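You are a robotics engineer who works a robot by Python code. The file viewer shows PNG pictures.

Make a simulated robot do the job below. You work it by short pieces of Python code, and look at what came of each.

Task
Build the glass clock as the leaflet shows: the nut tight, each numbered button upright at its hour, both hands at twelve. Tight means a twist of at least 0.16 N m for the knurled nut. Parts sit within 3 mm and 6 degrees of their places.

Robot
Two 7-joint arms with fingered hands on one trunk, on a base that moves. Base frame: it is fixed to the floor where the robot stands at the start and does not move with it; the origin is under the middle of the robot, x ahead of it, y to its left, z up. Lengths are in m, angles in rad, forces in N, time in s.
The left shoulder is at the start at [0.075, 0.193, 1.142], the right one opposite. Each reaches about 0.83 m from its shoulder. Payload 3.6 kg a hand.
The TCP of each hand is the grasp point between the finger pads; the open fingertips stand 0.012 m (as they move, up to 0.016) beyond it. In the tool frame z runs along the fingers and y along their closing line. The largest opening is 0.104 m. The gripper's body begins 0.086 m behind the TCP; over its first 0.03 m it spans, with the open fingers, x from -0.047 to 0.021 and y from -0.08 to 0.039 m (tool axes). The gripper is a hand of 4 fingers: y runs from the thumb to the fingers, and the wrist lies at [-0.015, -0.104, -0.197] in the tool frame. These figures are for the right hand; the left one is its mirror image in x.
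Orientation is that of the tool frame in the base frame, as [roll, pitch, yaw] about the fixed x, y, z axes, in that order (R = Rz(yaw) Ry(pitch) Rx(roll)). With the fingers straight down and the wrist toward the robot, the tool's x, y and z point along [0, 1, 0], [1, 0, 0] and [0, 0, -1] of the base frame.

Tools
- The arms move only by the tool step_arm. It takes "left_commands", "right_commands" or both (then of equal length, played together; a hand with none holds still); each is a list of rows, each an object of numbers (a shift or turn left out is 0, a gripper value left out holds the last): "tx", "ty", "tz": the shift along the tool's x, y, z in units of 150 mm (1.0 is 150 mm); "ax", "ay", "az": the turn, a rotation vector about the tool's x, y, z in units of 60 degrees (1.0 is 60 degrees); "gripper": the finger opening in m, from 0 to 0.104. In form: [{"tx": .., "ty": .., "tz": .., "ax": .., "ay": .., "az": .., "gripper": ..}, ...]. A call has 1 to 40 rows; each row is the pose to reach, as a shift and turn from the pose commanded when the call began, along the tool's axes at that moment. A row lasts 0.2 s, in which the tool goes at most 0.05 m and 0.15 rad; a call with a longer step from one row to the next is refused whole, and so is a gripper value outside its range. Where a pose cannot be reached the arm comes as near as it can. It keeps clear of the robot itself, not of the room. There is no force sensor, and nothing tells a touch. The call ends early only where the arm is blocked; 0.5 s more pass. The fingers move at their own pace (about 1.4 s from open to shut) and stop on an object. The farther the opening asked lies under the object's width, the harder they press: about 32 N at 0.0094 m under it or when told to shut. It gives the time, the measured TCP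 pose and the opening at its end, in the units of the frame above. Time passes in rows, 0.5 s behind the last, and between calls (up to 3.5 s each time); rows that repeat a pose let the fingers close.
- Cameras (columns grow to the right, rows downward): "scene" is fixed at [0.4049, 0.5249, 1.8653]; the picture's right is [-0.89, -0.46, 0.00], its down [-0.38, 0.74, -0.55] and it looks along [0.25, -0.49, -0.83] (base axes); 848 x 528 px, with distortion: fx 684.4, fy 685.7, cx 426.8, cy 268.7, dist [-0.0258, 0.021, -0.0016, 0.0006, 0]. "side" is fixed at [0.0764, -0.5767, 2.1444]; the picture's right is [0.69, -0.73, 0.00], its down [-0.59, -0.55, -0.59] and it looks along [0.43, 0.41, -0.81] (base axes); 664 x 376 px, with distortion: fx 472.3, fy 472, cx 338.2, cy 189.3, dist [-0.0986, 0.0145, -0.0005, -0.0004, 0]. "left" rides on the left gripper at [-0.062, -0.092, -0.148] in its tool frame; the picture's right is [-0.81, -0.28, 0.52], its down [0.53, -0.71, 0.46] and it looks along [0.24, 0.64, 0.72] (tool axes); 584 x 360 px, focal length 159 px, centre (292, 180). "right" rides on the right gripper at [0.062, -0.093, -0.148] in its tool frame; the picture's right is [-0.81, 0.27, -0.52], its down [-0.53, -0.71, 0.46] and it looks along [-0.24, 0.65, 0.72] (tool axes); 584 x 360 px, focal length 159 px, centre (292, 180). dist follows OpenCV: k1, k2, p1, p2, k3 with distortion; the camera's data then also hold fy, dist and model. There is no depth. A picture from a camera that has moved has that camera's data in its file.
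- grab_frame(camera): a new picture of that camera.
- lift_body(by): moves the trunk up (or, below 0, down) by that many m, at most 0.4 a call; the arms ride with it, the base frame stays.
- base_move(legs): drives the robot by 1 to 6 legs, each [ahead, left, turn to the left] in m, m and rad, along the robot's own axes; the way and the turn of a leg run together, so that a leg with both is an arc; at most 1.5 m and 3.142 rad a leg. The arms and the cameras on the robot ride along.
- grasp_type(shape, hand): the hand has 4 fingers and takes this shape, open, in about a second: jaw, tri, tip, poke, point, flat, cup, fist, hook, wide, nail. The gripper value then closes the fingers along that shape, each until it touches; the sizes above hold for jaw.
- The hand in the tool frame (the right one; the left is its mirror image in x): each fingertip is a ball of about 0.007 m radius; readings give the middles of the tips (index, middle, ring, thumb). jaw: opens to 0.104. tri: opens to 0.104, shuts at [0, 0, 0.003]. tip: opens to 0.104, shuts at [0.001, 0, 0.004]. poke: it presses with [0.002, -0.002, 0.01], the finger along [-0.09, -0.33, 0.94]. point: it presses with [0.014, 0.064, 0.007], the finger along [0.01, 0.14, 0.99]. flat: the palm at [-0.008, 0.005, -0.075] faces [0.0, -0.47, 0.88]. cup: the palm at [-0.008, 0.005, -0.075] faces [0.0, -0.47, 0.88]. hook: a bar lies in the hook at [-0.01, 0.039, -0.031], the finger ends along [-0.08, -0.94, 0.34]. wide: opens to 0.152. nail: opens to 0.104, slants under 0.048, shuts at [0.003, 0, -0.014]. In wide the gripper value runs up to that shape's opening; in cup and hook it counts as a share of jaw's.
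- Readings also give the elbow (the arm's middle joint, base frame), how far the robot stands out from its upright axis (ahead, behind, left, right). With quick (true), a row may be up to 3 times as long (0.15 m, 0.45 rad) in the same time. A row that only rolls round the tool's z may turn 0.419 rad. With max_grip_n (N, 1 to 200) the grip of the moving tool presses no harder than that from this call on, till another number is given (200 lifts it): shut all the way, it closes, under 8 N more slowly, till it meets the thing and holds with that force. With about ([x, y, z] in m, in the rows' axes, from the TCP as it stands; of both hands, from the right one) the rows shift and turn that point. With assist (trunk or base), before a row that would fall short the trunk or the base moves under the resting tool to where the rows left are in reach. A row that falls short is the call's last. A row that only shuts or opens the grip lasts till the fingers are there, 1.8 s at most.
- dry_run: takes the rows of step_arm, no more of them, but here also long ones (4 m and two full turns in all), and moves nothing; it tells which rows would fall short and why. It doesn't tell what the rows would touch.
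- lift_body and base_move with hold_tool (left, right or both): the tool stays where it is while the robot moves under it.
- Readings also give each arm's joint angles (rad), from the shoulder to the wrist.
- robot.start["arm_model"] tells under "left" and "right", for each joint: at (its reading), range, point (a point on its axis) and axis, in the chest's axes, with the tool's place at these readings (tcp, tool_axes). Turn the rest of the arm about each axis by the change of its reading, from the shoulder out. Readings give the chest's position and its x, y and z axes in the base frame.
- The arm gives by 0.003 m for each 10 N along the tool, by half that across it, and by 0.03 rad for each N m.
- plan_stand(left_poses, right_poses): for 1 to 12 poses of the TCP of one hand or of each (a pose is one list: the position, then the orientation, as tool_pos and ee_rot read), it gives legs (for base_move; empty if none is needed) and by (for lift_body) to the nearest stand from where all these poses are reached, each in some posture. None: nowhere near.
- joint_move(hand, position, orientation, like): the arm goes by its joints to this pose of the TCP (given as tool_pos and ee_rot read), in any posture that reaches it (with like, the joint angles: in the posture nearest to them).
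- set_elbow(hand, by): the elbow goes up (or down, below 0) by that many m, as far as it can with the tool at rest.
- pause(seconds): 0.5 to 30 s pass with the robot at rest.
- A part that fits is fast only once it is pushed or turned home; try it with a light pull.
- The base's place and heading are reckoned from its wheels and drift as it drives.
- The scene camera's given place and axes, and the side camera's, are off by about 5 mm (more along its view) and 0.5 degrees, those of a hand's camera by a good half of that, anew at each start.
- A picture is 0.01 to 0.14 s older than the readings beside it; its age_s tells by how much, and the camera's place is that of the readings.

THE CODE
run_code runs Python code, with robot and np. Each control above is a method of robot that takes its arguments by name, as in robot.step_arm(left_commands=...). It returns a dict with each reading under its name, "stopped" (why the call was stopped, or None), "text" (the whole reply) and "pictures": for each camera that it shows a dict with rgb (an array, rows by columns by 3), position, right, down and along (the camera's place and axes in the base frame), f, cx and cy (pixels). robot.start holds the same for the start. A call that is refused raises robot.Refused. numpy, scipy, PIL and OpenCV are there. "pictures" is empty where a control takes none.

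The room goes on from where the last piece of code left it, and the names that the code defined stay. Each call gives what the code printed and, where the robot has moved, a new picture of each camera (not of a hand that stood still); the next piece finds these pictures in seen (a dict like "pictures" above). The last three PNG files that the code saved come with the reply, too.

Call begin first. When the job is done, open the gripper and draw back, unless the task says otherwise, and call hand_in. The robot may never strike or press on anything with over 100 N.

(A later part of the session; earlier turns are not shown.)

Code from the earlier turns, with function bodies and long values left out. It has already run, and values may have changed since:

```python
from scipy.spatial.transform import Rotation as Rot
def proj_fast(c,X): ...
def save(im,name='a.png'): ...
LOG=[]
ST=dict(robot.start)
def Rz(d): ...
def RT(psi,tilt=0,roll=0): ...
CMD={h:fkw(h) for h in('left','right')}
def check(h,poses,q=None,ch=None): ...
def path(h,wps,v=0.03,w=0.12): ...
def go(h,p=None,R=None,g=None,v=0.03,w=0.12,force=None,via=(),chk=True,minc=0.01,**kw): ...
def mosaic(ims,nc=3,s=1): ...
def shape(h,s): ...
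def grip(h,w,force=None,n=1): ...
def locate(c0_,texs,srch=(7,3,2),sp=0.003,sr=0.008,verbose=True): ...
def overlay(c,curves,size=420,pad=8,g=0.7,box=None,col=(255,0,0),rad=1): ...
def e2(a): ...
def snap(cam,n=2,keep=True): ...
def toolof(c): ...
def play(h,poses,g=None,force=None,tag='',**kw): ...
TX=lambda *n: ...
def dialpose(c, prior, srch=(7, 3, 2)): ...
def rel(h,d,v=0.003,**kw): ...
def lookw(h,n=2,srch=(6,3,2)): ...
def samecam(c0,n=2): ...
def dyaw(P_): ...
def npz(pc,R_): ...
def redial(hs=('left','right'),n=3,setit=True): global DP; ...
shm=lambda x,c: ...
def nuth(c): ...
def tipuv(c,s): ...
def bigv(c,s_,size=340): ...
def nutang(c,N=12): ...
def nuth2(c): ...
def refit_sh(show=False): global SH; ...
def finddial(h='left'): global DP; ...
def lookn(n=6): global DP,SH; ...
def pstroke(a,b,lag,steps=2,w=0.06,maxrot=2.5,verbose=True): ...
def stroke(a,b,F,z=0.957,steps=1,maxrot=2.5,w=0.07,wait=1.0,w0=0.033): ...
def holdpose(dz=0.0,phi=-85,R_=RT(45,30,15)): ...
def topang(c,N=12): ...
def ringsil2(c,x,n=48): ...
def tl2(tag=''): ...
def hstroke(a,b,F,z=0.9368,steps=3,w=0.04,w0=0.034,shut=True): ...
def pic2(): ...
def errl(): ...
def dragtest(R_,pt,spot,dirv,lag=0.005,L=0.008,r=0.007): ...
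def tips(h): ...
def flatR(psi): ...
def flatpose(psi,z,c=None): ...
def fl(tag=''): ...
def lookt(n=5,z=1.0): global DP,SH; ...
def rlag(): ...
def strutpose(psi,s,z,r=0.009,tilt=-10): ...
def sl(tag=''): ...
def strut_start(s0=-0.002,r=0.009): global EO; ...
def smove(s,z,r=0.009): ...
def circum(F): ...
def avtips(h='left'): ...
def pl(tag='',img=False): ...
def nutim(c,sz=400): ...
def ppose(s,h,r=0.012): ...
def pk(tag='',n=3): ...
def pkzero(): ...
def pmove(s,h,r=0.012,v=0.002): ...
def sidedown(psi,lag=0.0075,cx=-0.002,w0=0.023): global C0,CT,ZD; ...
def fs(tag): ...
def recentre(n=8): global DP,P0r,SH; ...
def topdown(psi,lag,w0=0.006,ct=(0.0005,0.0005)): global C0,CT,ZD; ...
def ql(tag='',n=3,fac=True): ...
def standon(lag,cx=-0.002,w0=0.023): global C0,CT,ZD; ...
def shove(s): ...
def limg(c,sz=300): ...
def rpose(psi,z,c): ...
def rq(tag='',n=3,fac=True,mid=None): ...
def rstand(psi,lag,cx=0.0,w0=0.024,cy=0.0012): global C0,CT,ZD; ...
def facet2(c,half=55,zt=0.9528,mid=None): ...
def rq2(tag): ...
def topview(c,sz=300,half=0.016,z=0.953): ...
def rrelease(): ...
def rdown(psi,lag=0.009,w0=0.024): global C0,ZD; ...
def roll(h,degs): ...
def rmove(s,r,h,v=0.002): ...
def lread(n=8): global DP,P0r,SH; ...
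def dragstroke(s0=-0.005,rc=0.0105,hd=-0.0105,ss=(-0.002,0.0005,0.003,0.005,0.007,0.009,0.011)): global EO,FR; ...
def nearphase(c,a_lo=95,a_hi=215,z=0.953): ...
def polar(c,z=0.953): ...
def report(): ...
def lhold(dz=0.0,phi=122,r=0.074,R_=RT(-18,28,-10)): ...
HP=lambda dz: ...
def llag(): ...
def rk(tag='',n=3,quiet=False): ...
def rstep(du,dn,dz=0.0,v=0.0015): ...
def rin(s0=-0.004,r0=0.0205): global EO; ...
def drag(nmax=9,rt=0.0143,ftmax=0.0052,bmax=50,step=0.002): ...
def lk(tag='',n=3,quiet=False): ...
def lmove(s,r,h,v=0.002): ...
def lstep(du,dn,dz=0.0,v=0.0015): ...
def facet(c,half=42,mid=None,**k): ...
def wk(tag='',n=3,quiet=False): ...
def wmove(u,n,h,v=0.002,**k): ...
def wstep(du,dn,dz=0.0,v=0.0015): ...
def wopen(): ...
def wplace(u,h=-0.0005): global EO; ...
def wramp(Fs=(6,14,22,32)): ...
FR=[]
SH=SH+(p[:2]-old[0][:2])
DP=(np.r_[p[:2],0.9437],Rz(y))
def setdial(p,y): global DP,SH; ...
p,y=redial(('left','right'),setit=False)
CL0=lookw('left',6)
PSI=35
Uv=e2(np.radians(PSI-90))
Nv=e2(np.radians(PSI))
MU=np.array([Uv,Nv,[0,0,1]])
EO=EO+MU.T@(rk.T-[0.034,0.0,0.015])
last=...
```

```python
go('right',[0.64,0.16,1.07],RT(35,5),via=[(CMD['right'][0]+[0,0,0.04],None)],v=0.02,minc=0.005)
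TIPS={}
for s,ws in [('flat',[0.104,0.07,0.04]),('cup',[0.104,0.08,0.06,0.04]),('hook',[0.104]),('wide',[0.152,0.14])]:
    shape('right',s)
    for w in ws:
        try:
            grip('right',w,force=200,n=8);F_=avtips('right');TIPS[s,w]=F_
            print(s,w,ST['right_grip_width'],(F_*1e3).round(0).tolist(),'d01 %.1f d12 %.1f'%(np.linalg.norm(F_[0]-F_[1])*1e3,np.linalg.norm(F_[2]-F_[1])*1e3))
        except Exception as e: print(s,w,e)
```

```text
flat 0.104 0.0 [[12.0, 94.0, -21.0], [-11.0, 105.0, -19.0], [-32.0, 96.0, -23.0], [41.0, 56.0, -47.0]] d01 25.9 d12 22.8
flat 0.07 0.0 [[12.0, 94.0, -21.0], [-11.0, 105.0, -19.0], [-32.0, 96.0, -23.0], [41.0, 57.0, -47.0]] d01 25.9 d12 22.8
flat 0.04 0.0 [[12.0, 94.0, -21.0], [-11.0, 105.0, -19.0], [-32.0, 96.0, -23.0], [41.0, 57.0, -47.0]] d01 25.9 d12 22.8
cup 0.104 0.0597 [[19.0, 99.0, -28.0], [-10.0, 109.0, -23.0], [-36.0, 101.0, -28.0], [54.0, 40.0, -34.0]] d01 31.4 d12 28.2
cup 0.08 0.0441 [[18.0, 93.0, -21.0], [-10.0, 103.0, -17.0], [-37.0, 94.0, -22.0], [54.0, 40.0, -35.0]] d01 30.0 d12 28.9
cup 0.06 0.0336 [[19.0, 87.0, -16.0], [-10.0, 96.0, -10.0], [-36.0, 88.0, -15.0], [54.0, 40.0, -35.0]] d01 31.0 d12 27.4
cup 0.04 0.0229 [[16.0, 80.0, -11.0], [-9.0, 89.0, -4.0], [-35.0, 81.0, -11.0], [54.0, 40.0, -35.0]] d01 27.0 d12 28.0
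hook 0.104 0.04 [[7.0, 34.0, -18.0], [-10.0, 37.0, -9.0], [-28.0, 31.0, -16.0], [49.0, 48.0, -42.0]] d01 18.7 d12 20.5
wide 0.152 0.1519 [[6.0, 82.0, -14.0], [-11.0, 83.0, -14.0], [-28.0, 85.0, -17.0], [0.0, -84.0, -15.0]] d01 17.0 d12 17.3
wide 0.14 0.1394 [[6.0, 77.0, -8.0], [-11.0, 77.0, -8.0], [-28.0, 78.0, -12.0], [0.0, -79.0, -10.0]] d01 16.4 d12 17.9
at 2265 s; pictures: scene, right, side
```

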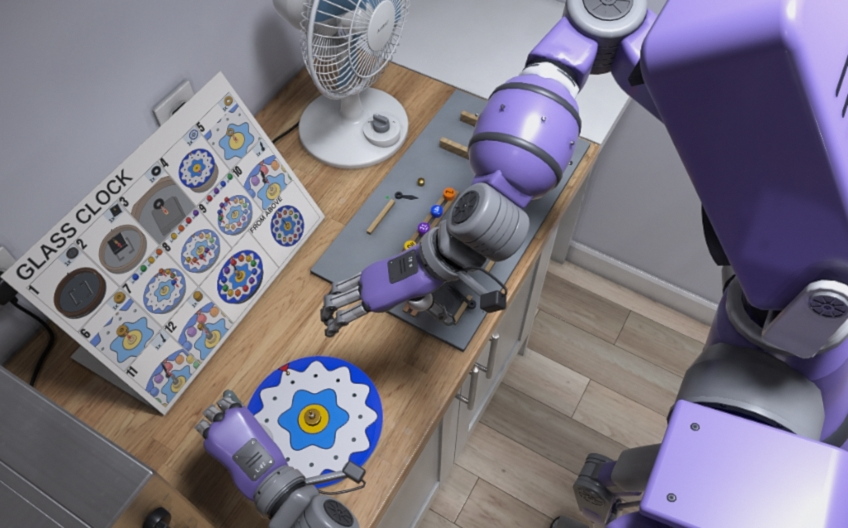

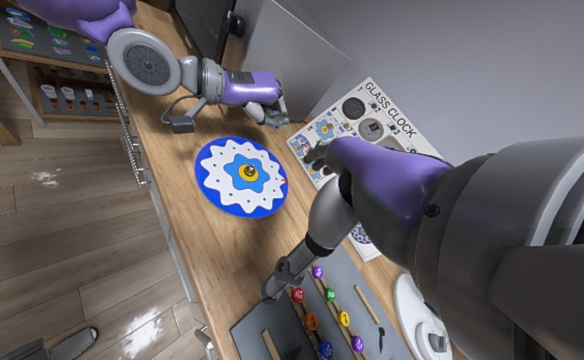

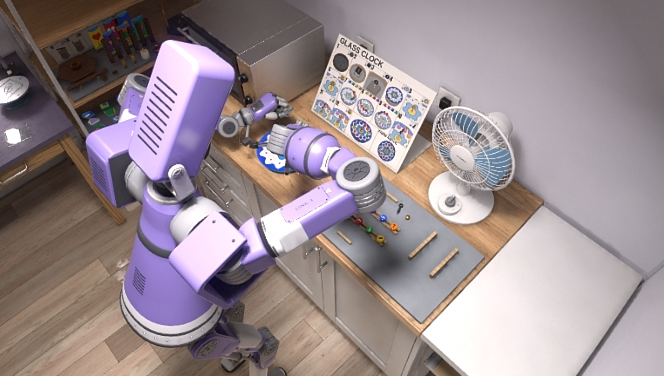

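```python
grip('right',0.152,force=200,n=3)
MID=np.array([-0.0025,0.0828,-0.014]);TLW=4
def sk(tag='',n=3,quiet=False):
    c=locate(snap('right',n),TX('leaf','counter'),srch=(10,4,2),sp=0.004,sr=0.03,verbose=False);p,R=toolof(c);Pl=dialpose(c,DP);sk.c=c
    cr=samecam(CL0,5);Pr=dialpose(cr,DP);pc,Rc_=CMD['right'];ps=np.arctan2(Rc_[1,1],Rc_[0,1]);M_=np.array([e2(ps-np.pi/2),e2(ps),[0,0,1]]);sk.M=M_
    if Pl is None: Pl=Pr
    if sk.d0 is None: sk.d0=Pr[0].copy();sk.e0=p-pc;sk.r0=Rot.from_matrix(R@Rc_.T).as_rotvec()
    dd=Pr[0]-sk.d0;dd[2]=0;e=M_@(p-pc-sk.e0);rv=M_@(Rot.from_matrix(R@Rc_.T).as_rotvec()-sk.r0);F_=avtips('right');o_=np.r_[SH,0.9525]+(Pl[0]-DP[0])
    T_=(p+F_@R.T-o_)@M_.T;sk.T=T_;sk.e=e;sk.rv=rv;sk.dd=dd;sk.cr=cr;sk.mid=T_[:2].mean(0)
    if not quiet:
        FR.append((tag,cr));ph=nearphase(cr)
        print(tag,'lag',(e*1e3).round(1),'rot',(rv*1e3).round(0),'I/M',(T_[:2]*1e3).round(1).tolist(),'thumb z %.3f'%(T_[3,2]+0.9525),'in tool',(F_[:2]*1e3).round(0).tolist(),'lcam',(M_@dd*1e3)[:2].round(1),round(dyaw(Pr),2),'nut',float(ph[1]),ph[0])
    return overlay(cr,[],300,box=[*proj_fast(CL0,np.r_[SH,0.957][None])[0],110],g=0.5)
def smv(psi,h,v=0.003,**k): R_=RT(psi,TLW);go('right',np.r_[SH,0.9525+h]-R_@MID-EO,R_,v=v,chk=False,**k)
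def sstep(du,dn,dz=0.0,v=0.0015): rel('right',sk.M.T@[du,dn,dz],v=v)
EO=np.zeros(3);FR=[];R_=RT(42,TLW)
print(check('right',path('right',[(np.r_[SH,0.9525+0.05]-R_@MID,R_),(np.r_[SH,0.945]-R_@MID,R_),(np.r_[SH,0.945]-RT(12,TLW)@MID,RT(12,TLW))])))
go('right',np.r_[SH,0.9525+0.05]-R_@MID,R_,v=0.015,minc=0.003)
sk.d0=None;sk(quiet=True);EO=EO+sk.M.T@(sk.mid-[0,0,0.05])
smv(42,0.032);sk.d0=None;sk('over');EO=EO+sk.M.T@(sk.mid-[0,0,0.032])
smv(42,0.029);sk.d0=None;im=sk('over')
save(mosaic([overlay(sk.cr,[],500,box=[440,200,170],g=0.6),overlay(sk.c,[],500,box=[*proj_fast(sk.c,np.r_[SH,0.965][None])[0],70],g=0.6)],2))
```

```text
{'err': np.float64(0.0), 'room': (-0.032, 'case/fing'), 'other': (0.018, 'palm/cam'), 'q': array([ 1.62, -0.08, -1.91,  1.66, -2.55,  1.36, -1.35]), 'margin': 0.31}
over lag [0. 0. 0.] rot [0. 0. 0.] I/M [[-7.8, 0.2, 34.0], [10.0, -0.2, 31.6]] thumb z 0.976 in tool [[6.0, 83.0, -15.0], [-12.0, 82.0, -12.0]] lcam [0. 0.] -29.84 nut 6.5 0.064
over lag [0. 0. 0.] rot [0. 0. 0.] I/M [[-9.3, 1.5, 28.5], [8.5, 1.1, 26.1]] thumb z 0.971 in tool [[6.0, 83.0, -15.0], [-12.0, 82.0, -12.0]] lcam [0. 0.] -29.83 nut 5.7 0.074
at 2270 s; pictures: scene, right, side, a.png
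```

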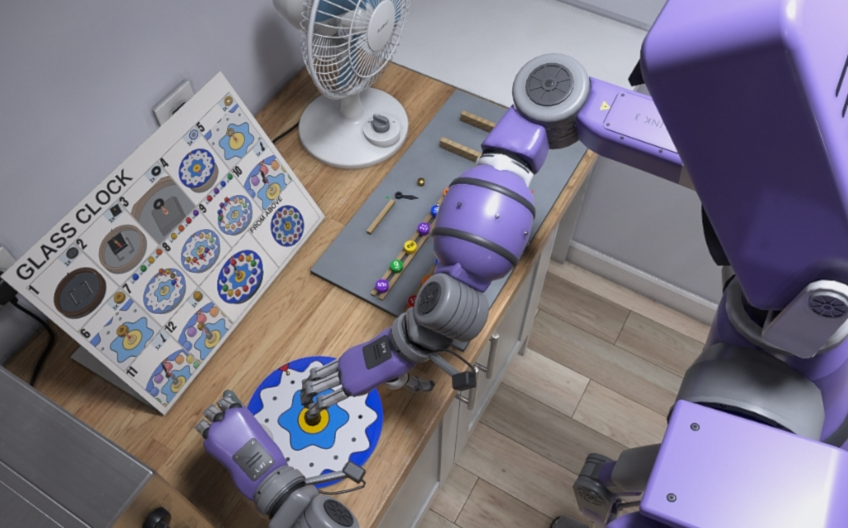

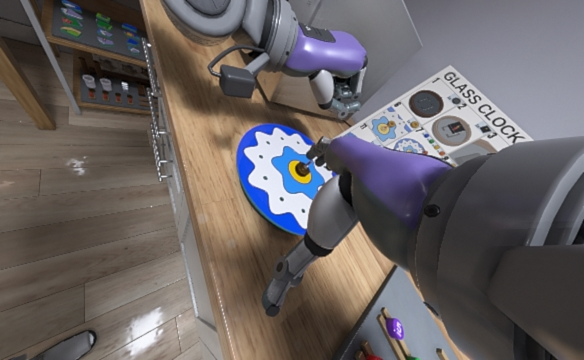

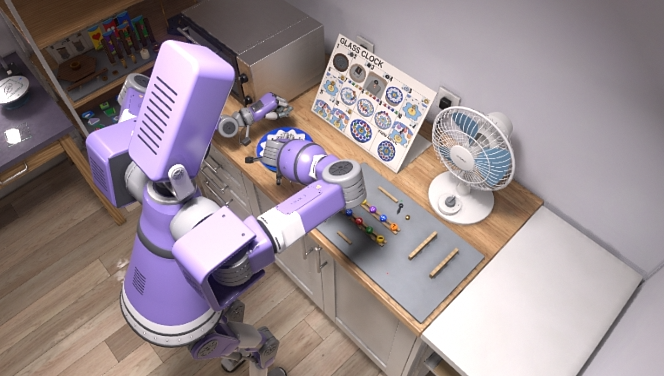

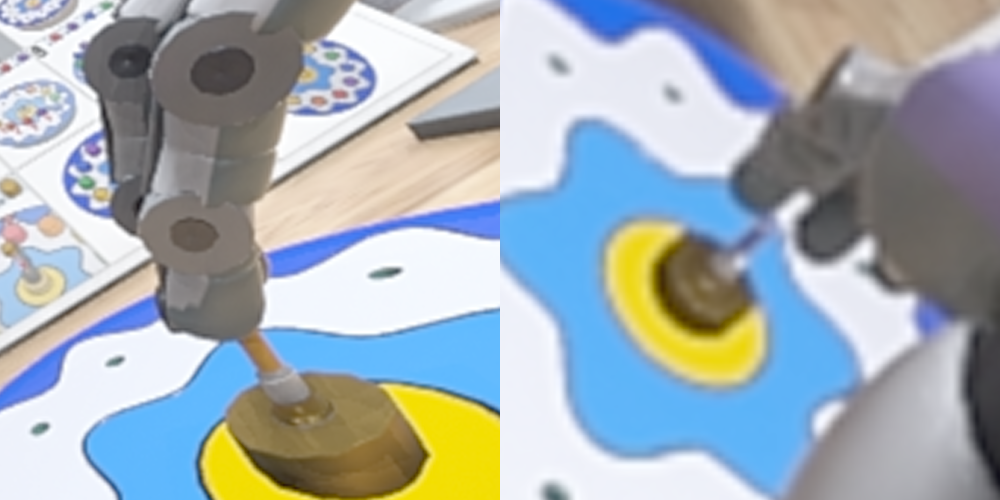

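```python
TLW=7;MID=np.array([-0.003,0.0828,-0.0138])
def smv(psi,h,v=0.003,**k): R_=RT(psi,TLW,-5);go('right',np.r_[SH,0.9525+h]-R_@MID-EO,R_,v=v,chk=False,**k)
smv(42,0.029);sk.d0=None;sk(quiet=True);EO=EO+sk.M.T@(sk.mid-[0,0,0.029])
smv(42,0.019,0.002);ims=[sk('in')]
smv(42,0.010,0.002);ims.append(sk('in'));sk.d0=None;sk(quiet=True)
for k in range(6):
    sstep(0,-0.0008 if k else 0,-0.005,v=0.002);ims.append(sk('press'))
    if sk.T[:2,2].min()<0.002 or sk.T[3,2]+0.9525<0.922 or np.abs(sk.T[:2,0]).max()>0.0135 or np.abs(sk.T[:2,1]).max()>0.005 or sk.e[2]>0.009: break
save(mosaic(ims,4))
```

```text
in lag [ 0.2 -0.4  0.8] rot [ 0. -1.  2.] I/M [[-8.8, -1.7, 20.4], [8.8, -1.4, 20.1]] thumb z 0.955 in tool [[6.0, 82.0, -14.0], [-12.0, 82.0, -12.0]] lcam [0.1 0.2] -29.85 nut 5.4 0.069
in lag [ 0.  -0.1  0.7] rot [-1. -3.  1.] I/M [[-9.4, -3.3, 12.3], [8.3, -3.0, 12.1]] thumb z 0.947 in tool [[6.0, 82.0, -14.0], [-12.0, 82.0, -12.0]] lcam [0.2 0.3] -29.97 nut 4.1 0.104
press lag [-0.7 -0.2  0.7] rot [3. 1. 1.] I/M [[-9.4, -1.1, 8.3], [8.2, -0.9, 6.4]] thumb z 0.941 in tool [[6.0, 82.0, -16.0], [-12.0, 82.0, -12.0]] lcam [-0.3 -0.4] -29.72 nut 3.8 0.076
press lag [-0.9  0.1  3.4] rot [13.  0. -1.] I/M [[-9.7, -0.5, 7.3], [8.8, 0.1, 7.3]] thumb z 0.938 in tool [[6.0, 83.0, -16.0], [-12.0, 84.0, -14.0]] lcam [-0.5 -0. ] -29.86 nut 3.0 0.114
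press lag [-1.   0.5  5.8] rot [34.  0. -3.] I/M [[-8.7, -0.3, 5.4], [7.0, -0.5, 6.5]] thumb z 0.934 in tool [[5.0, 84.0, -15.0], [-10.0, 84.0, -14.0]] lcam [-0.5  0.4] -30.03 nut 3.6 0.1
press lag [-0.8  2.2  9.3] rot [54. -0. -2.] I/M [[-9.1, -1.8, 6.0], [8.0, -0.1, 7.4]] thumb z 0.931 in tool [[6.0, 83.0, -15.0], [-12.0, 85.0, -14.0]] lcam [-0.2  0.8] -30.04 nut 3.9 0.052
at 2278 s; pictures: scene, right, side, a.png
```

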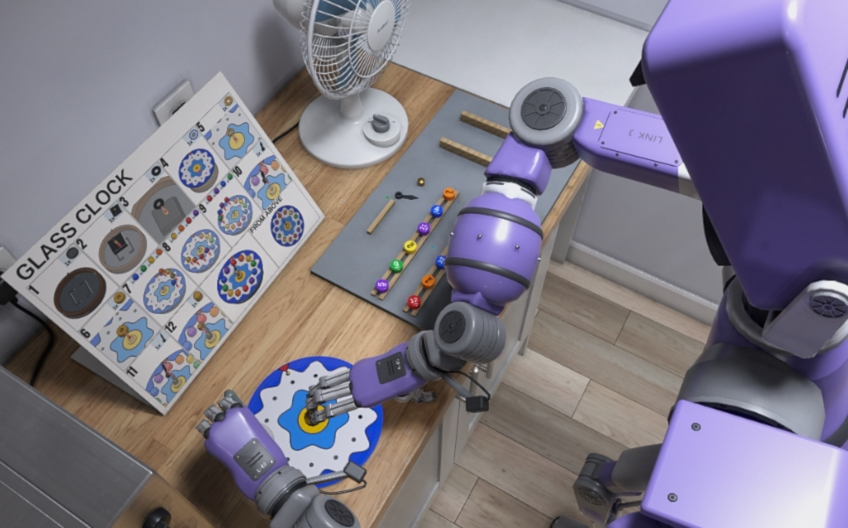

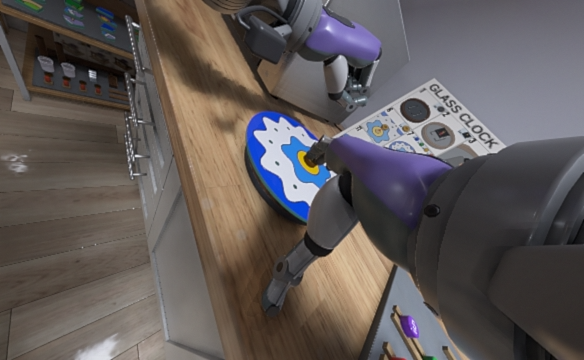

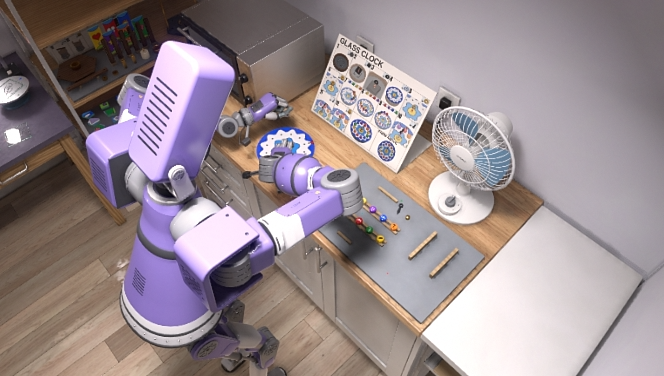

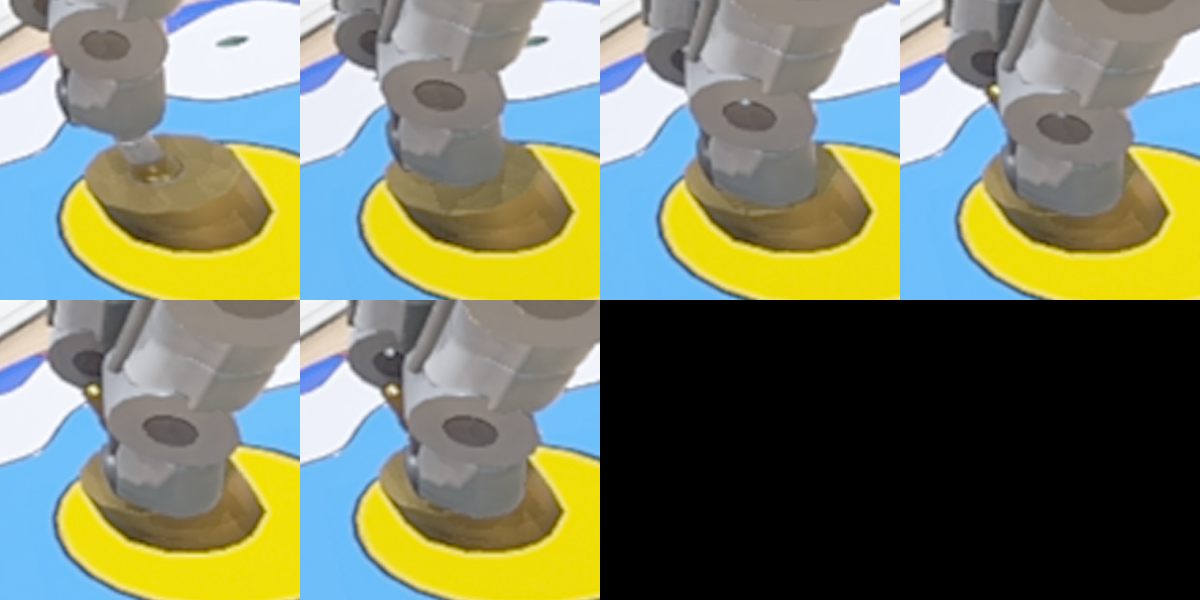

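```python
def tw(d,w=0.03,h='right'):
    p,R=CMD[h];c=np.r_[SH,p[2]];n=max(1,int(np.ceil(abs(np.radians(d))/w)));return play(h,[(c+Rz(d*k/n)@(p-c),Rz(d*k/n)@R) for k in range(1,n+1)])
FR=[];sstep(0,0.0,-0.004,v=0.002);ims=[sk('press')]
for k in range(6):
    tw(-5);ims.append(sk('tw %d'%(5*k+5)))
    if sk.T[:2,2].min()<0.002 or sk.T[3,2]+0.9525<0.921 or np.linalg.norm(sk.dd)>0.005: break
save(mosaic(ims,4));save(mosaic([topview(c,300) for t,c in FR],4),'b.png')
```

```text
press lag [-0.8  2.8 12.2] rot [68. -0. -4.] I/M [[-9.0, -1.4, 5.9], [8.2, 0.2, 7.3]] thumb z 0.928 in tool [[6.0, 83.0, -15.0], [-12.0, 85.0, -14.0]] lcam [-0.2  1.1] -30.06 nut 4.3 0.084
tw 5 lag [ 0.2  2.8 12.1] rot [70.  3.  8.] I/M [[-9.0, -0.2, 4.1], [8.5, 1.5, 6.8]] thumb z 0.928 in tool [[6.0, 83.0, -14.0], [-12.0, 85.0, -14.0]] lcam [-0.3  1.2] -30.08 nut 5.5 0.072
tw 10 lag [-0.6  4.3 12.4] rot [74.  2.  3.] I/M [[-9.3, -2.5, 6.5], [7.3, -0.2, 8.1]] thumb z 0.929 in tool [[5.0, 81.0, -15.0], [-11.0, 84.0, -14.0]] lcam [-0.5  0.3] -29.92 nut 4.1 0.101
tw 15 lag [-0.1  3.8 12. ] rot [73.  6.  4.] I/M [[-9.7, -1.5, 5.7], [7.6, -0.2, 7.6]] thumb z 0.928 in tool [[6.0, 82.0, -14.0], [-11.0, 84.0, -14.0]] lcam [-0.3  0.6] -29.98 nut 1.6 0.097
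tw 20 lag [-0.1  4.  11.7] rot [76.  4.  7.] I/M [[-10.0, -1.0, 5.1], [7.3, 0.4, 7.1]] thumb z 0.927 in tool [[6.0, 82.0, -14.0], [-11.0, 84.0, -14.0]] lcam [-0.4  0.3] -29.98 nut 1.2 0.061
tw 25 lag [-1.1  4.  12.7] rot [68. 11.  4.] I/M [[-11.0, 0.9, 5.0], [6.6, 0.9, 7.2]] thumb z 0.929 in tool [[6.0, 83.0, -14.0], [-11.0, 84.0, -14.0]] lcam [-0.2  1.2] -30.15 nut 7.5 0.046
tw 30 lag [-1.2  4.3 12.6] rot [70.  9.  3.] I/M [[-10.3, 0.1, 6.6], [6.4, 0.4, 7.5]] thumb z 0.928 in tool [[5.0, 83.0, -15.0], [-11.0, 84.0, -14.0]] lcam [-0.9  0.3] -30.07 nut 3.4 0.082
at 2285 s; pictures: scene, right, side, a.png, b.png
```

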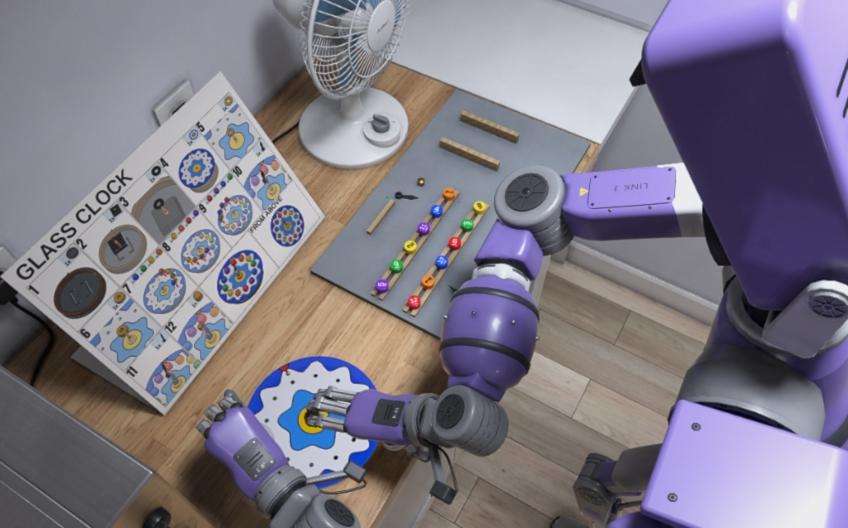

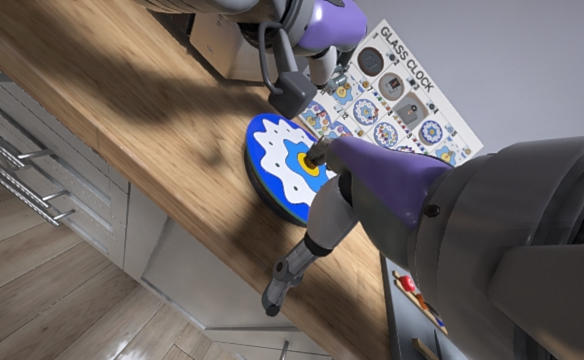

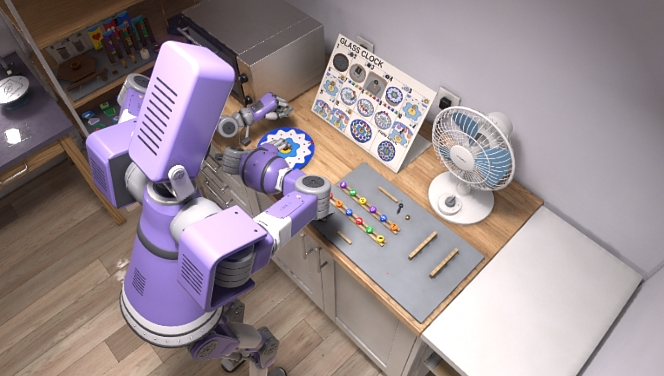

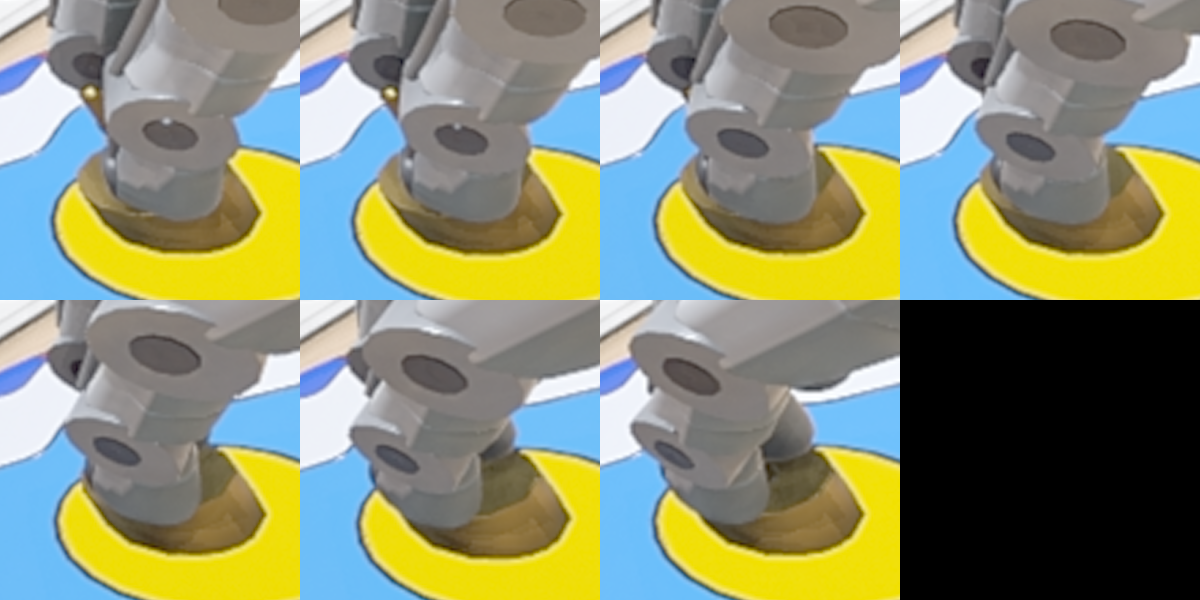

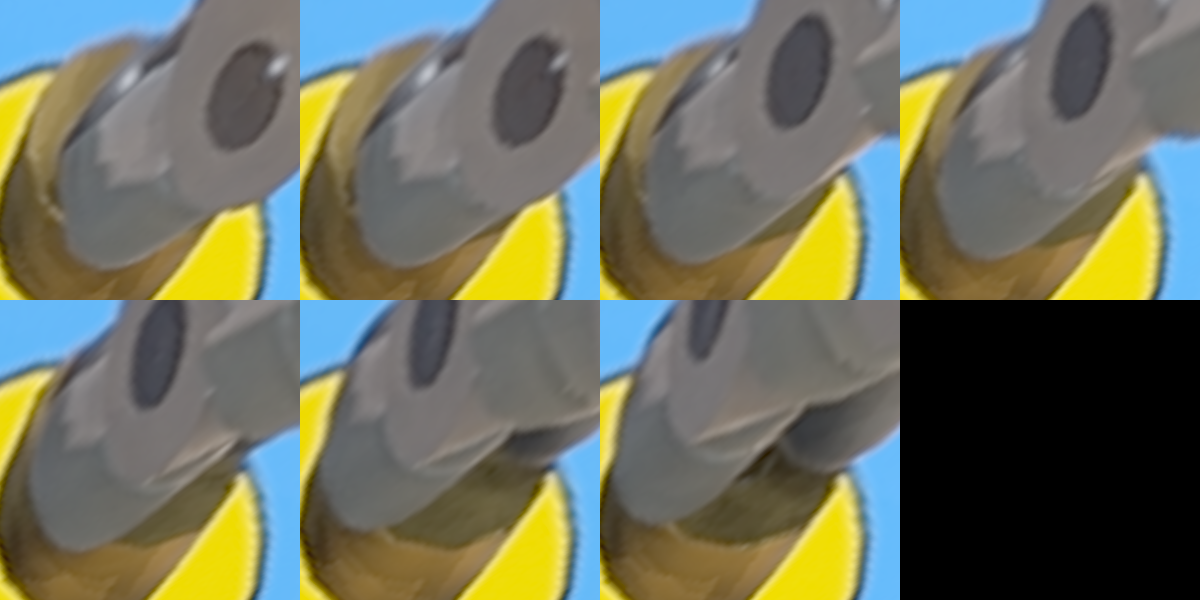

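```python
def soff():
    sstep(0,0.003,0.022,v=0.003);sstep(0,0,0.025,v=0.004)
soff();tw(30,w=0.08)
sk.d0=None;sk('free')
for k in range(5): tw(-5);sk('free tw',n=2)
tw(25,w=0.08);c=lread()
save(mosaic([topview(CL0,500),topview(c,500)],2))
```

```text
free lag [0. 0. 0.] rot [0. 0. 0.] I/M [[-7.0, -0.5, 36.0], [9.3, -0.3, 36.0]] thumb z 0.970 in tool [[5.0, 83.0, -15.0], [-11.0, 84.0, -14.0]] lcam [0. 0.] -29.98 nut 4.4 0.073
free tw lag [ 0.   0.1 -0.1] rot [ 4. -4.  7.] I/M [[-7.7, 0.6, 35.8], [8.7, 0.9, 35.8]] thumb z 0.969 in tool [[5.0, 83.0, -15.0], [-11.0, 84.0, -14.0]] lcam [-0.2 -0.8] -29.73 nut 6.0 0.047
free tw lag [-1.  -0.4  0.9] rot [3. 0. 9.] I/M [[-8.9, 1.4, 35.5], [7.5, 1.8, 35.6]] thumb z 0.969 in tool [[5.0, 83.0, -15.0], [-11.0, 84.0, -14.0]] lcam [-0.1 -0.7] -29.84 nut 7.3 0.056
free tw lag [0.5 0.1 1. ] rot [ 2.  1. 12.] I/M [[-7.7, 1.3, 35.9], [8.7, 1.7, 35.9]] thumb z 0.970 in tool [[5.0, 83.0, -15.0], [-11.0, 84.0, -14.0]] lcam [-0.1 -0.7] -29.83 nut 7.0 0.064
free tw lag [-0.2  0.2  0.6] rot [3. 2. 6.] I/M [[-8.2, 1.8, 35.3], [8.2, 2.1, 35.3]] thumb z 0.969 in tool [[5.0, 83.0, -15.0], [-11.0, 84.0, -14.0]] lcam [ 0.1 -0.4] -29.94 nut 5.9 0.088
free tw lag [-0.8  0.   1.2] rot [ 3. -1.  5.] I/M [[-9.2, 0.3, 36.7], [7.1, 0.6, 36.8]] thumb z 0.970 in tool [[5.0, 83.0, -15.0], [-11.0, 84.0, -14.0]] lcam [ 0.1 -0.8] -29.75 nut 3.7 0.064
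moved [-0.5  0.3] yaw -29.8 bottom rel 2.9 0.096 far edge 10.2 0.105 top 0.067 4.1
at 2297 s; pictures: scene, right, side, a.png
```

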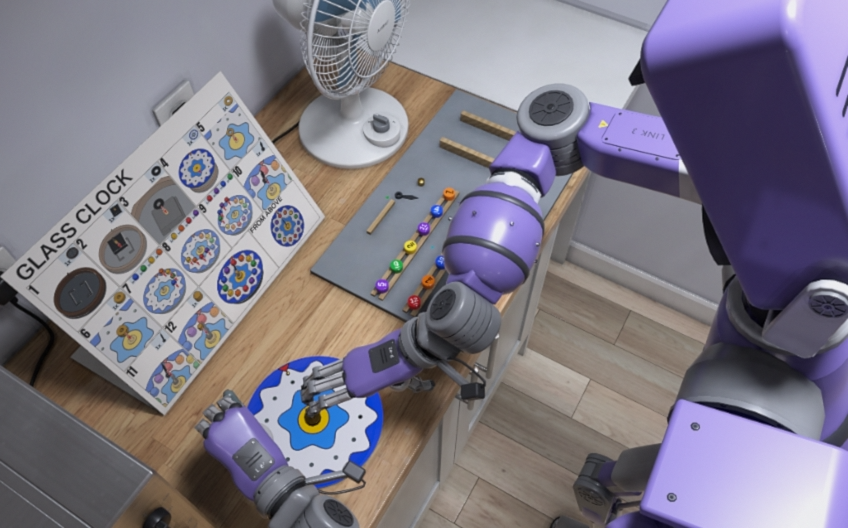

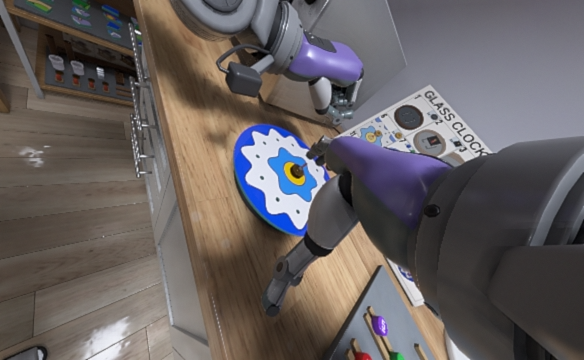

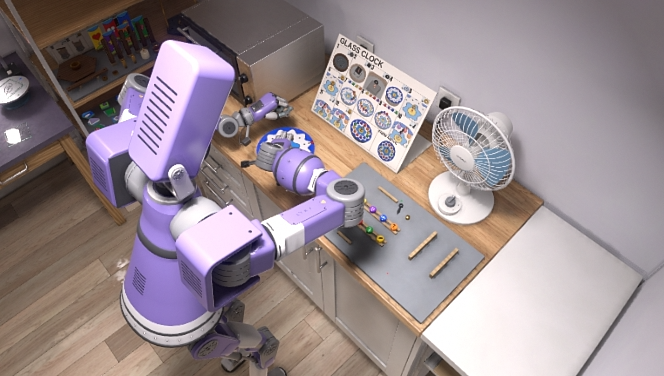

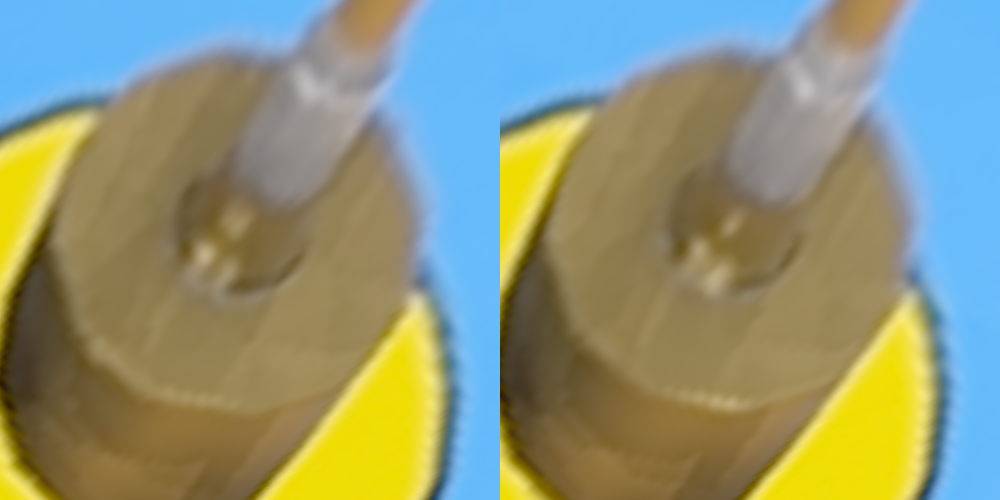

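```python
def son(psi,lag=0.012,n0=0.0):
    global EO
    smv(psi,0.031);sk.d0=None;sk(quiet=True);EO=EO+sk.M.T@(sk.mid-[0,n0,0.031])
    smv(psi,0.012,0.002);sk.d0=None;sk('free')
    sstep(0,0,-0.005,v=0.002)
    for k in range(6):
        d=min(0.006,max(0.002,(lag-sk.e[2])*1.6)) if k else 0.006
        sstep(0,0.0,-d,v=0.002);sk('press',quiet=True)
        if sk.e[2]>lag-0.0008 or sk.T[:2,2].min()<0.002 or sk.T[3,2]+0.9525<0.921: break
    return sk('pressed')
FR=[];ims=[son(38,0.011,-0.002)]
for k in range(7):
    sstep(0,0.002);ims.append(sk('push %d'%(2*k+2)))
    if sk.T[:2,2].min()<0.003 or sk.mid[1]>0.004: break
save(mosaic(ims,4))
```

```text
free lag [0. 0. 0.] rot [0. 0. 0.] I/M [[-9.0, -3.1, 12.3], [8.1, -1.5, 12.7]] thumb z 0.946 in tool [[6.0, 82.0, -15.0], [-11.0, 84.0, -14.0]] lcam [0. 0.] -30.0 nut 1.2 0.074
pressed lag [-1.   0.5 11.2] rot [63.  1. -1.] I/M [[-9.1, -1.8, 5.1], [7.4, 0.1, 6.8]] thumb z 0.928 in tool [[6.0, 83.0, -15.0], [-11.0, 85.0, -15.0]] lcam [-0.4  0.9] -29.98 nut 2.9 0.102
push 2 lag [-0.8  1.  11.7] rot [71. -0. -1.] I/M [[-9.4, -0.4, 5.7], [6.7, 0.1, 7.3]] thumb z 0.928 in tool [[6.0, 82.0, -14.0], [-10.0, 83.0, -14.0]] lcam [-0.3  1.1] -29.94 nut 2.9 0.127
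push 4 lag [-0.8 -0.3 12.3] rot [72. -0. -3.] I/M [[-9.6, -1.5, 6.4], [7.5, -0.9, 7.2]] thumb z 0.929 in tool [[6.0, 81.0, -14.0], [-11.0, 81.0, -13.0]] lcam [-0.3  1.7] -30.17 nut 4.1 0.131
push 6 lag [-1.4 -1.3 12.3] rot [75.  1. -4.] I/M [[-9.5, -0.6, 6.3], [7.0, -0.7, 7.6]] thumb z 0.929 in tool [[6.0, 81.0, -13.0], [-11.0, 81.0, -13.0]] lcam [-0.6  1.9] -30.17 nut 5.7 0.062
push 8 lag [-1.1 -0.4 11.3] rot [72. -0. -6.] I/M [[-9.3, 4.5, 8.3], [7.0, 4.8, 7.6]] thumb z 0.928 in tool [[6.0, 84.0, -16.0], [-10.0, 84.0, -14.0]] lcam [-0.5  1.8] -30.22 nut 0.2 0.086
at 2309 s; pictures: scene, right, side, a.png
```

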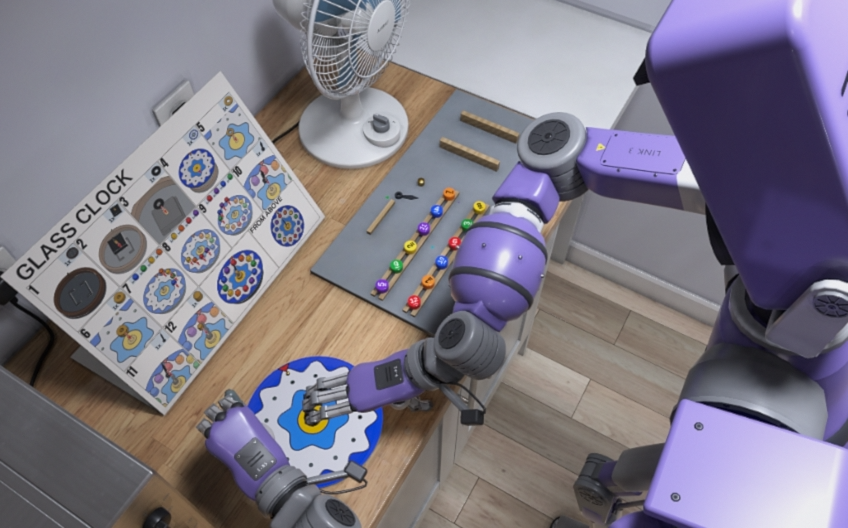

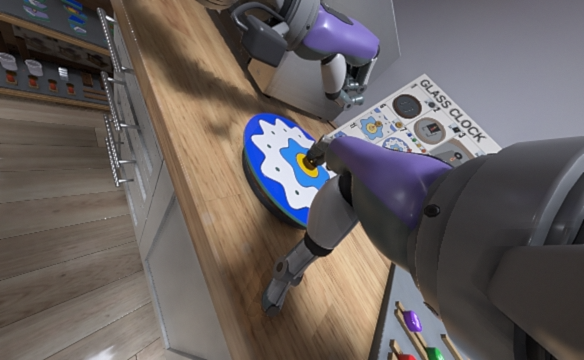

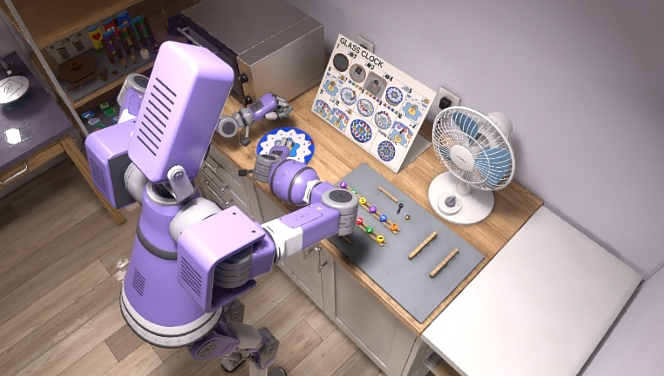

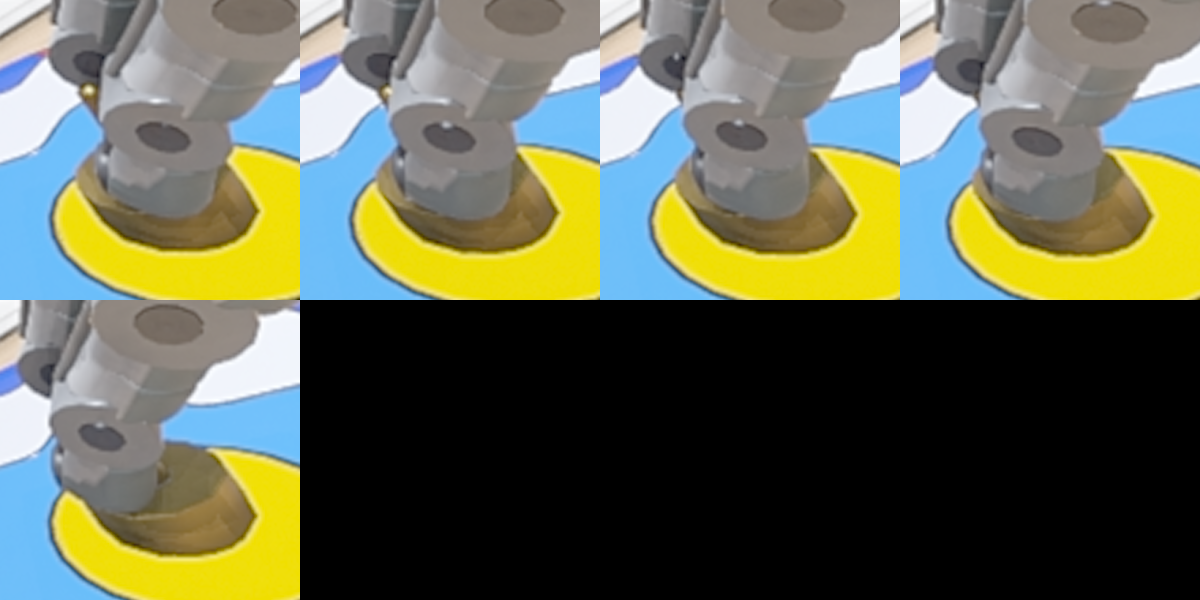

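```python
ims=[]
for k in range(9):
    sstep(0,-0.002);ims.append(sk('pull %d'%(2*k+2)))
    if sk.T[:2,2].min()<0.003 or sk.mid[1]<-0.002 or np.linalg.norm(sk.dd)>0.004: break
save(mosaic(ims,4))
```

```text
pull 2 lag [-0.9  0.7 11.4] rot [66. -0. -5.] I/M [[-8.6, 4.6, 6.6], [6.7, 5.0, 7.1]] thumb z 0.929 in tool [[6.0, 84.0, -15.0], [-10.0, 85.0, -14.0]] lcam [-0.3  1.7] -30.31 nut 0.9 0.079
pull 4 lag [-1.   2.3 11. ] rot [65. -0. -3.] I/M [[-9.0, 3.8, 5.3], [8.0, 5.1, 6.6]] thumb z 0.928 in tool [[6.0, 83.0, -14.0], [-11.0, 85.0, -14.0]] lcam [-0.5  0.9] -30.18 nut 3.7 0.076
pull 6 lag [-0.7  3.9 11.2] rot [61. -1.  0.] I/M [[-8.9, 3.8, 4.8], [8.0, 5.1, 6.1]] thumb z 0.928 in tool [[6.0, 83.0, -14.0], [-11.0, 85.0, -14.0]] lcam [-0.5  0.5] -30.24 nut 3.2 0.06
pull 8 lag [-0.8  5.5 11. ] rot [60. -2.  2.] I/M [[-9.2, 3.3, 4.7], [7.8, 4.7, 6.1]] thumb z 0.928 in tool [[6.0, 83.0, -14.0], [-11.0, 85.0, -14.0]] lcam [-0.2 -0. ] -30.13 nut 1.0 0.042
pull 10 lag [-0.8  6.9 11. ] rot [59. -2.  2.] I/M [[-9.2, 2.9, 4.7], [7.9, 6.4, 6.1]] thumb z 0.929 in tool [[6.0, 83.0, -14.0], [-12.0, 87.0, -14.0]] lcam [-0.5 -0.6] -30.0 nut 4.3 0.084
pull 12 lag [-0.3  7.3 11.4] rot [58. -2.  4.] I/M [[-9.4, 1.2, 3.5], [7.7, 3.9, 5.9]] thumb z 0.929 in tool [[6.0, 82.0, -13.0], [-11.0, 85.0, -14.0]] lcam [0.5 0.2] -30.22 nut 4.1 0.116
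pull 14 lag [-0.6  7.2 12. ] rot [60. -2.  2.] I/M [[-9.5, -2.4, 4.9], [8.2, -2.0, 6.1]] thumb z 0.929 in tool [[6.0, 82.0, -14.0], [-11.0, 82.0, -14.0]] lcam [-0.6 -0.9] -29.91 nut 3.6 0.1
at 2315 s; pictures: scene, right, side, a.png
```

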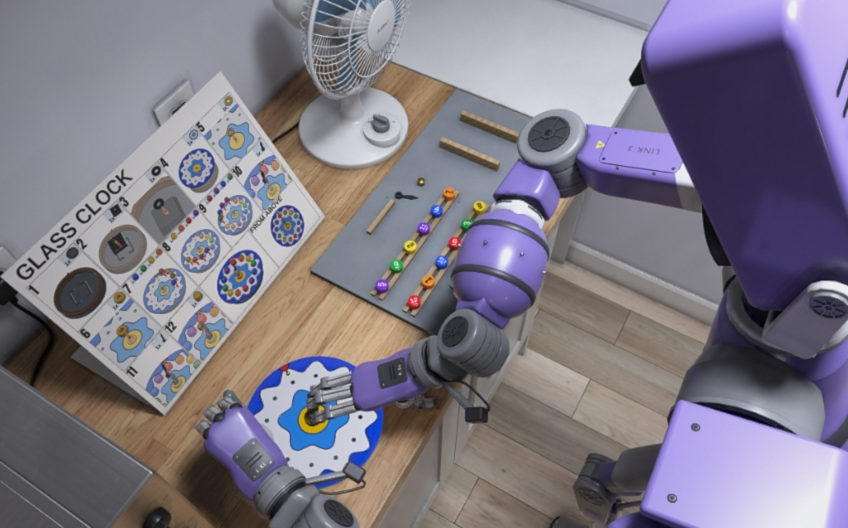

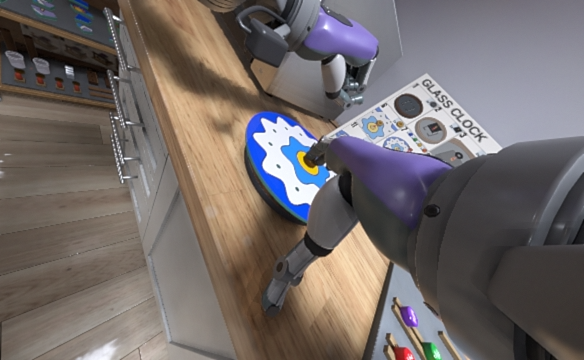

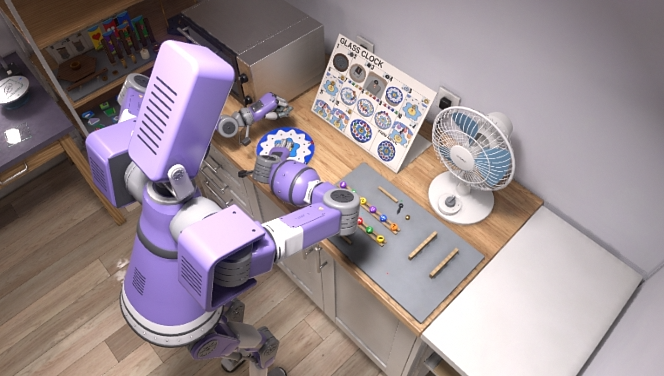

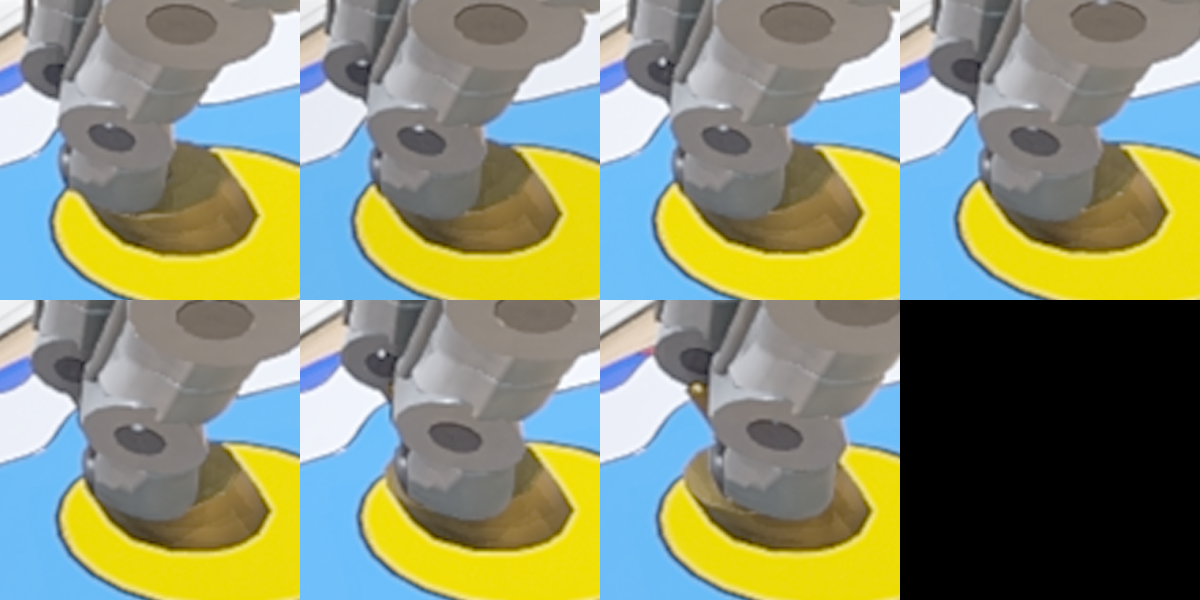

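```python
sstep(0,0.004,0.0,v=0.002);sstep(0,0.002,0.022,v=0.003);sstep(0,0,0.026,v=0.004)
TLW=3
def son(psi,lag=0.012,n0=0.0):
    global EO
    smv(psi,0.033);sk.d0=None;sk(quiet=True);EO=EO+sk.M.T@(sk.mid-[0,n0,0.033])
    smv(psi,0.012,0.002);sk.d0=None;sk('free')
    sstep(-0.7*sk.mid[0],0.7*(n0-sk.mid[1]),-0.005,v=0.002)
    for k in range(9):
        d=min(0.006,max(0.002,(lag-sk.e[2])*1.6)) if k else 0.006
        sstep(0,-0.15*d,-d,v=0.002);sk('press',quiet=k<2)
        if sk.e[2]>lag-0.0008 or sk.T[:2,2].min()<0.0025 or sk.T[3,2]+0.9525<0.9215 or np.abs(sk.T[:2,0]).max()>0.0125: break
    return sk('pressed')
FR=[];ims=[son(46,0.018,-0.001)]
save(mosaic(ims,1,2))
```

```text
free lag [0. 0. 0.] rot [0. 0. 0.] I/M [[-9.7, -1.8, 11.0], [8.7, -1.0, 10.7]] thumb z 0.956 in tool [[6.0, 82.0, -14.0], [-12.0, 83.0, -12.0]] lcam [0. 0.] -29.98 nut 3.2 0.113
press lag [-0.7  3.5 12.4] rot [71.  2. -2.] I/M [[-8.9, -1.5, 5.9], [7.2, 0.3, 8.3]] thumb z 0.939 in tool [[6.0, 83.0, -14.0], [-11.0, 85.0, -15.0]] lcam [-0.1  1. ] -29.93 nut 3.4 0.056
press lag [-1.   4.7 16.4] rot [92.  1. -4.] I/M [[-9.3, -1.8, 5.6], [9.3, 0.7, 8.6]] thumb z 0.936 in tool [[6.0, 83.0, -14.0], [-13.0, 86.0, -15.0]] lcam [-0.2  1.3] -29.98 nut 4.1 0.051
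press lag [-0.9  5.9 18.1] rot [102.   1.  -6.] I/M [[-10.0, -1.1, 6.7], [8.1, 0.5, 6.7]] thumb z 0.934 in tool [[6.0, 83.0, -16.0], [-12.0, 84.0, -14.0]] lcam [-0.2  1.4] -29.89 nut 4.2 0.097
pressed lag [-0.9  5.9 18.1] rot [102.   1.  -6.] I/M [[-10.0, -1.1, 6.7], [8.1, 0.6, 6.7]] thumb z 0.934 in tool [[6.0, 83.0, -16.0], [-12.0, 84.0, -14.0]] lcam [-0.2  1.4] -29.93 nut 4.3 0.087
at 2330 s; pictures: scene, right, side, a.png
```

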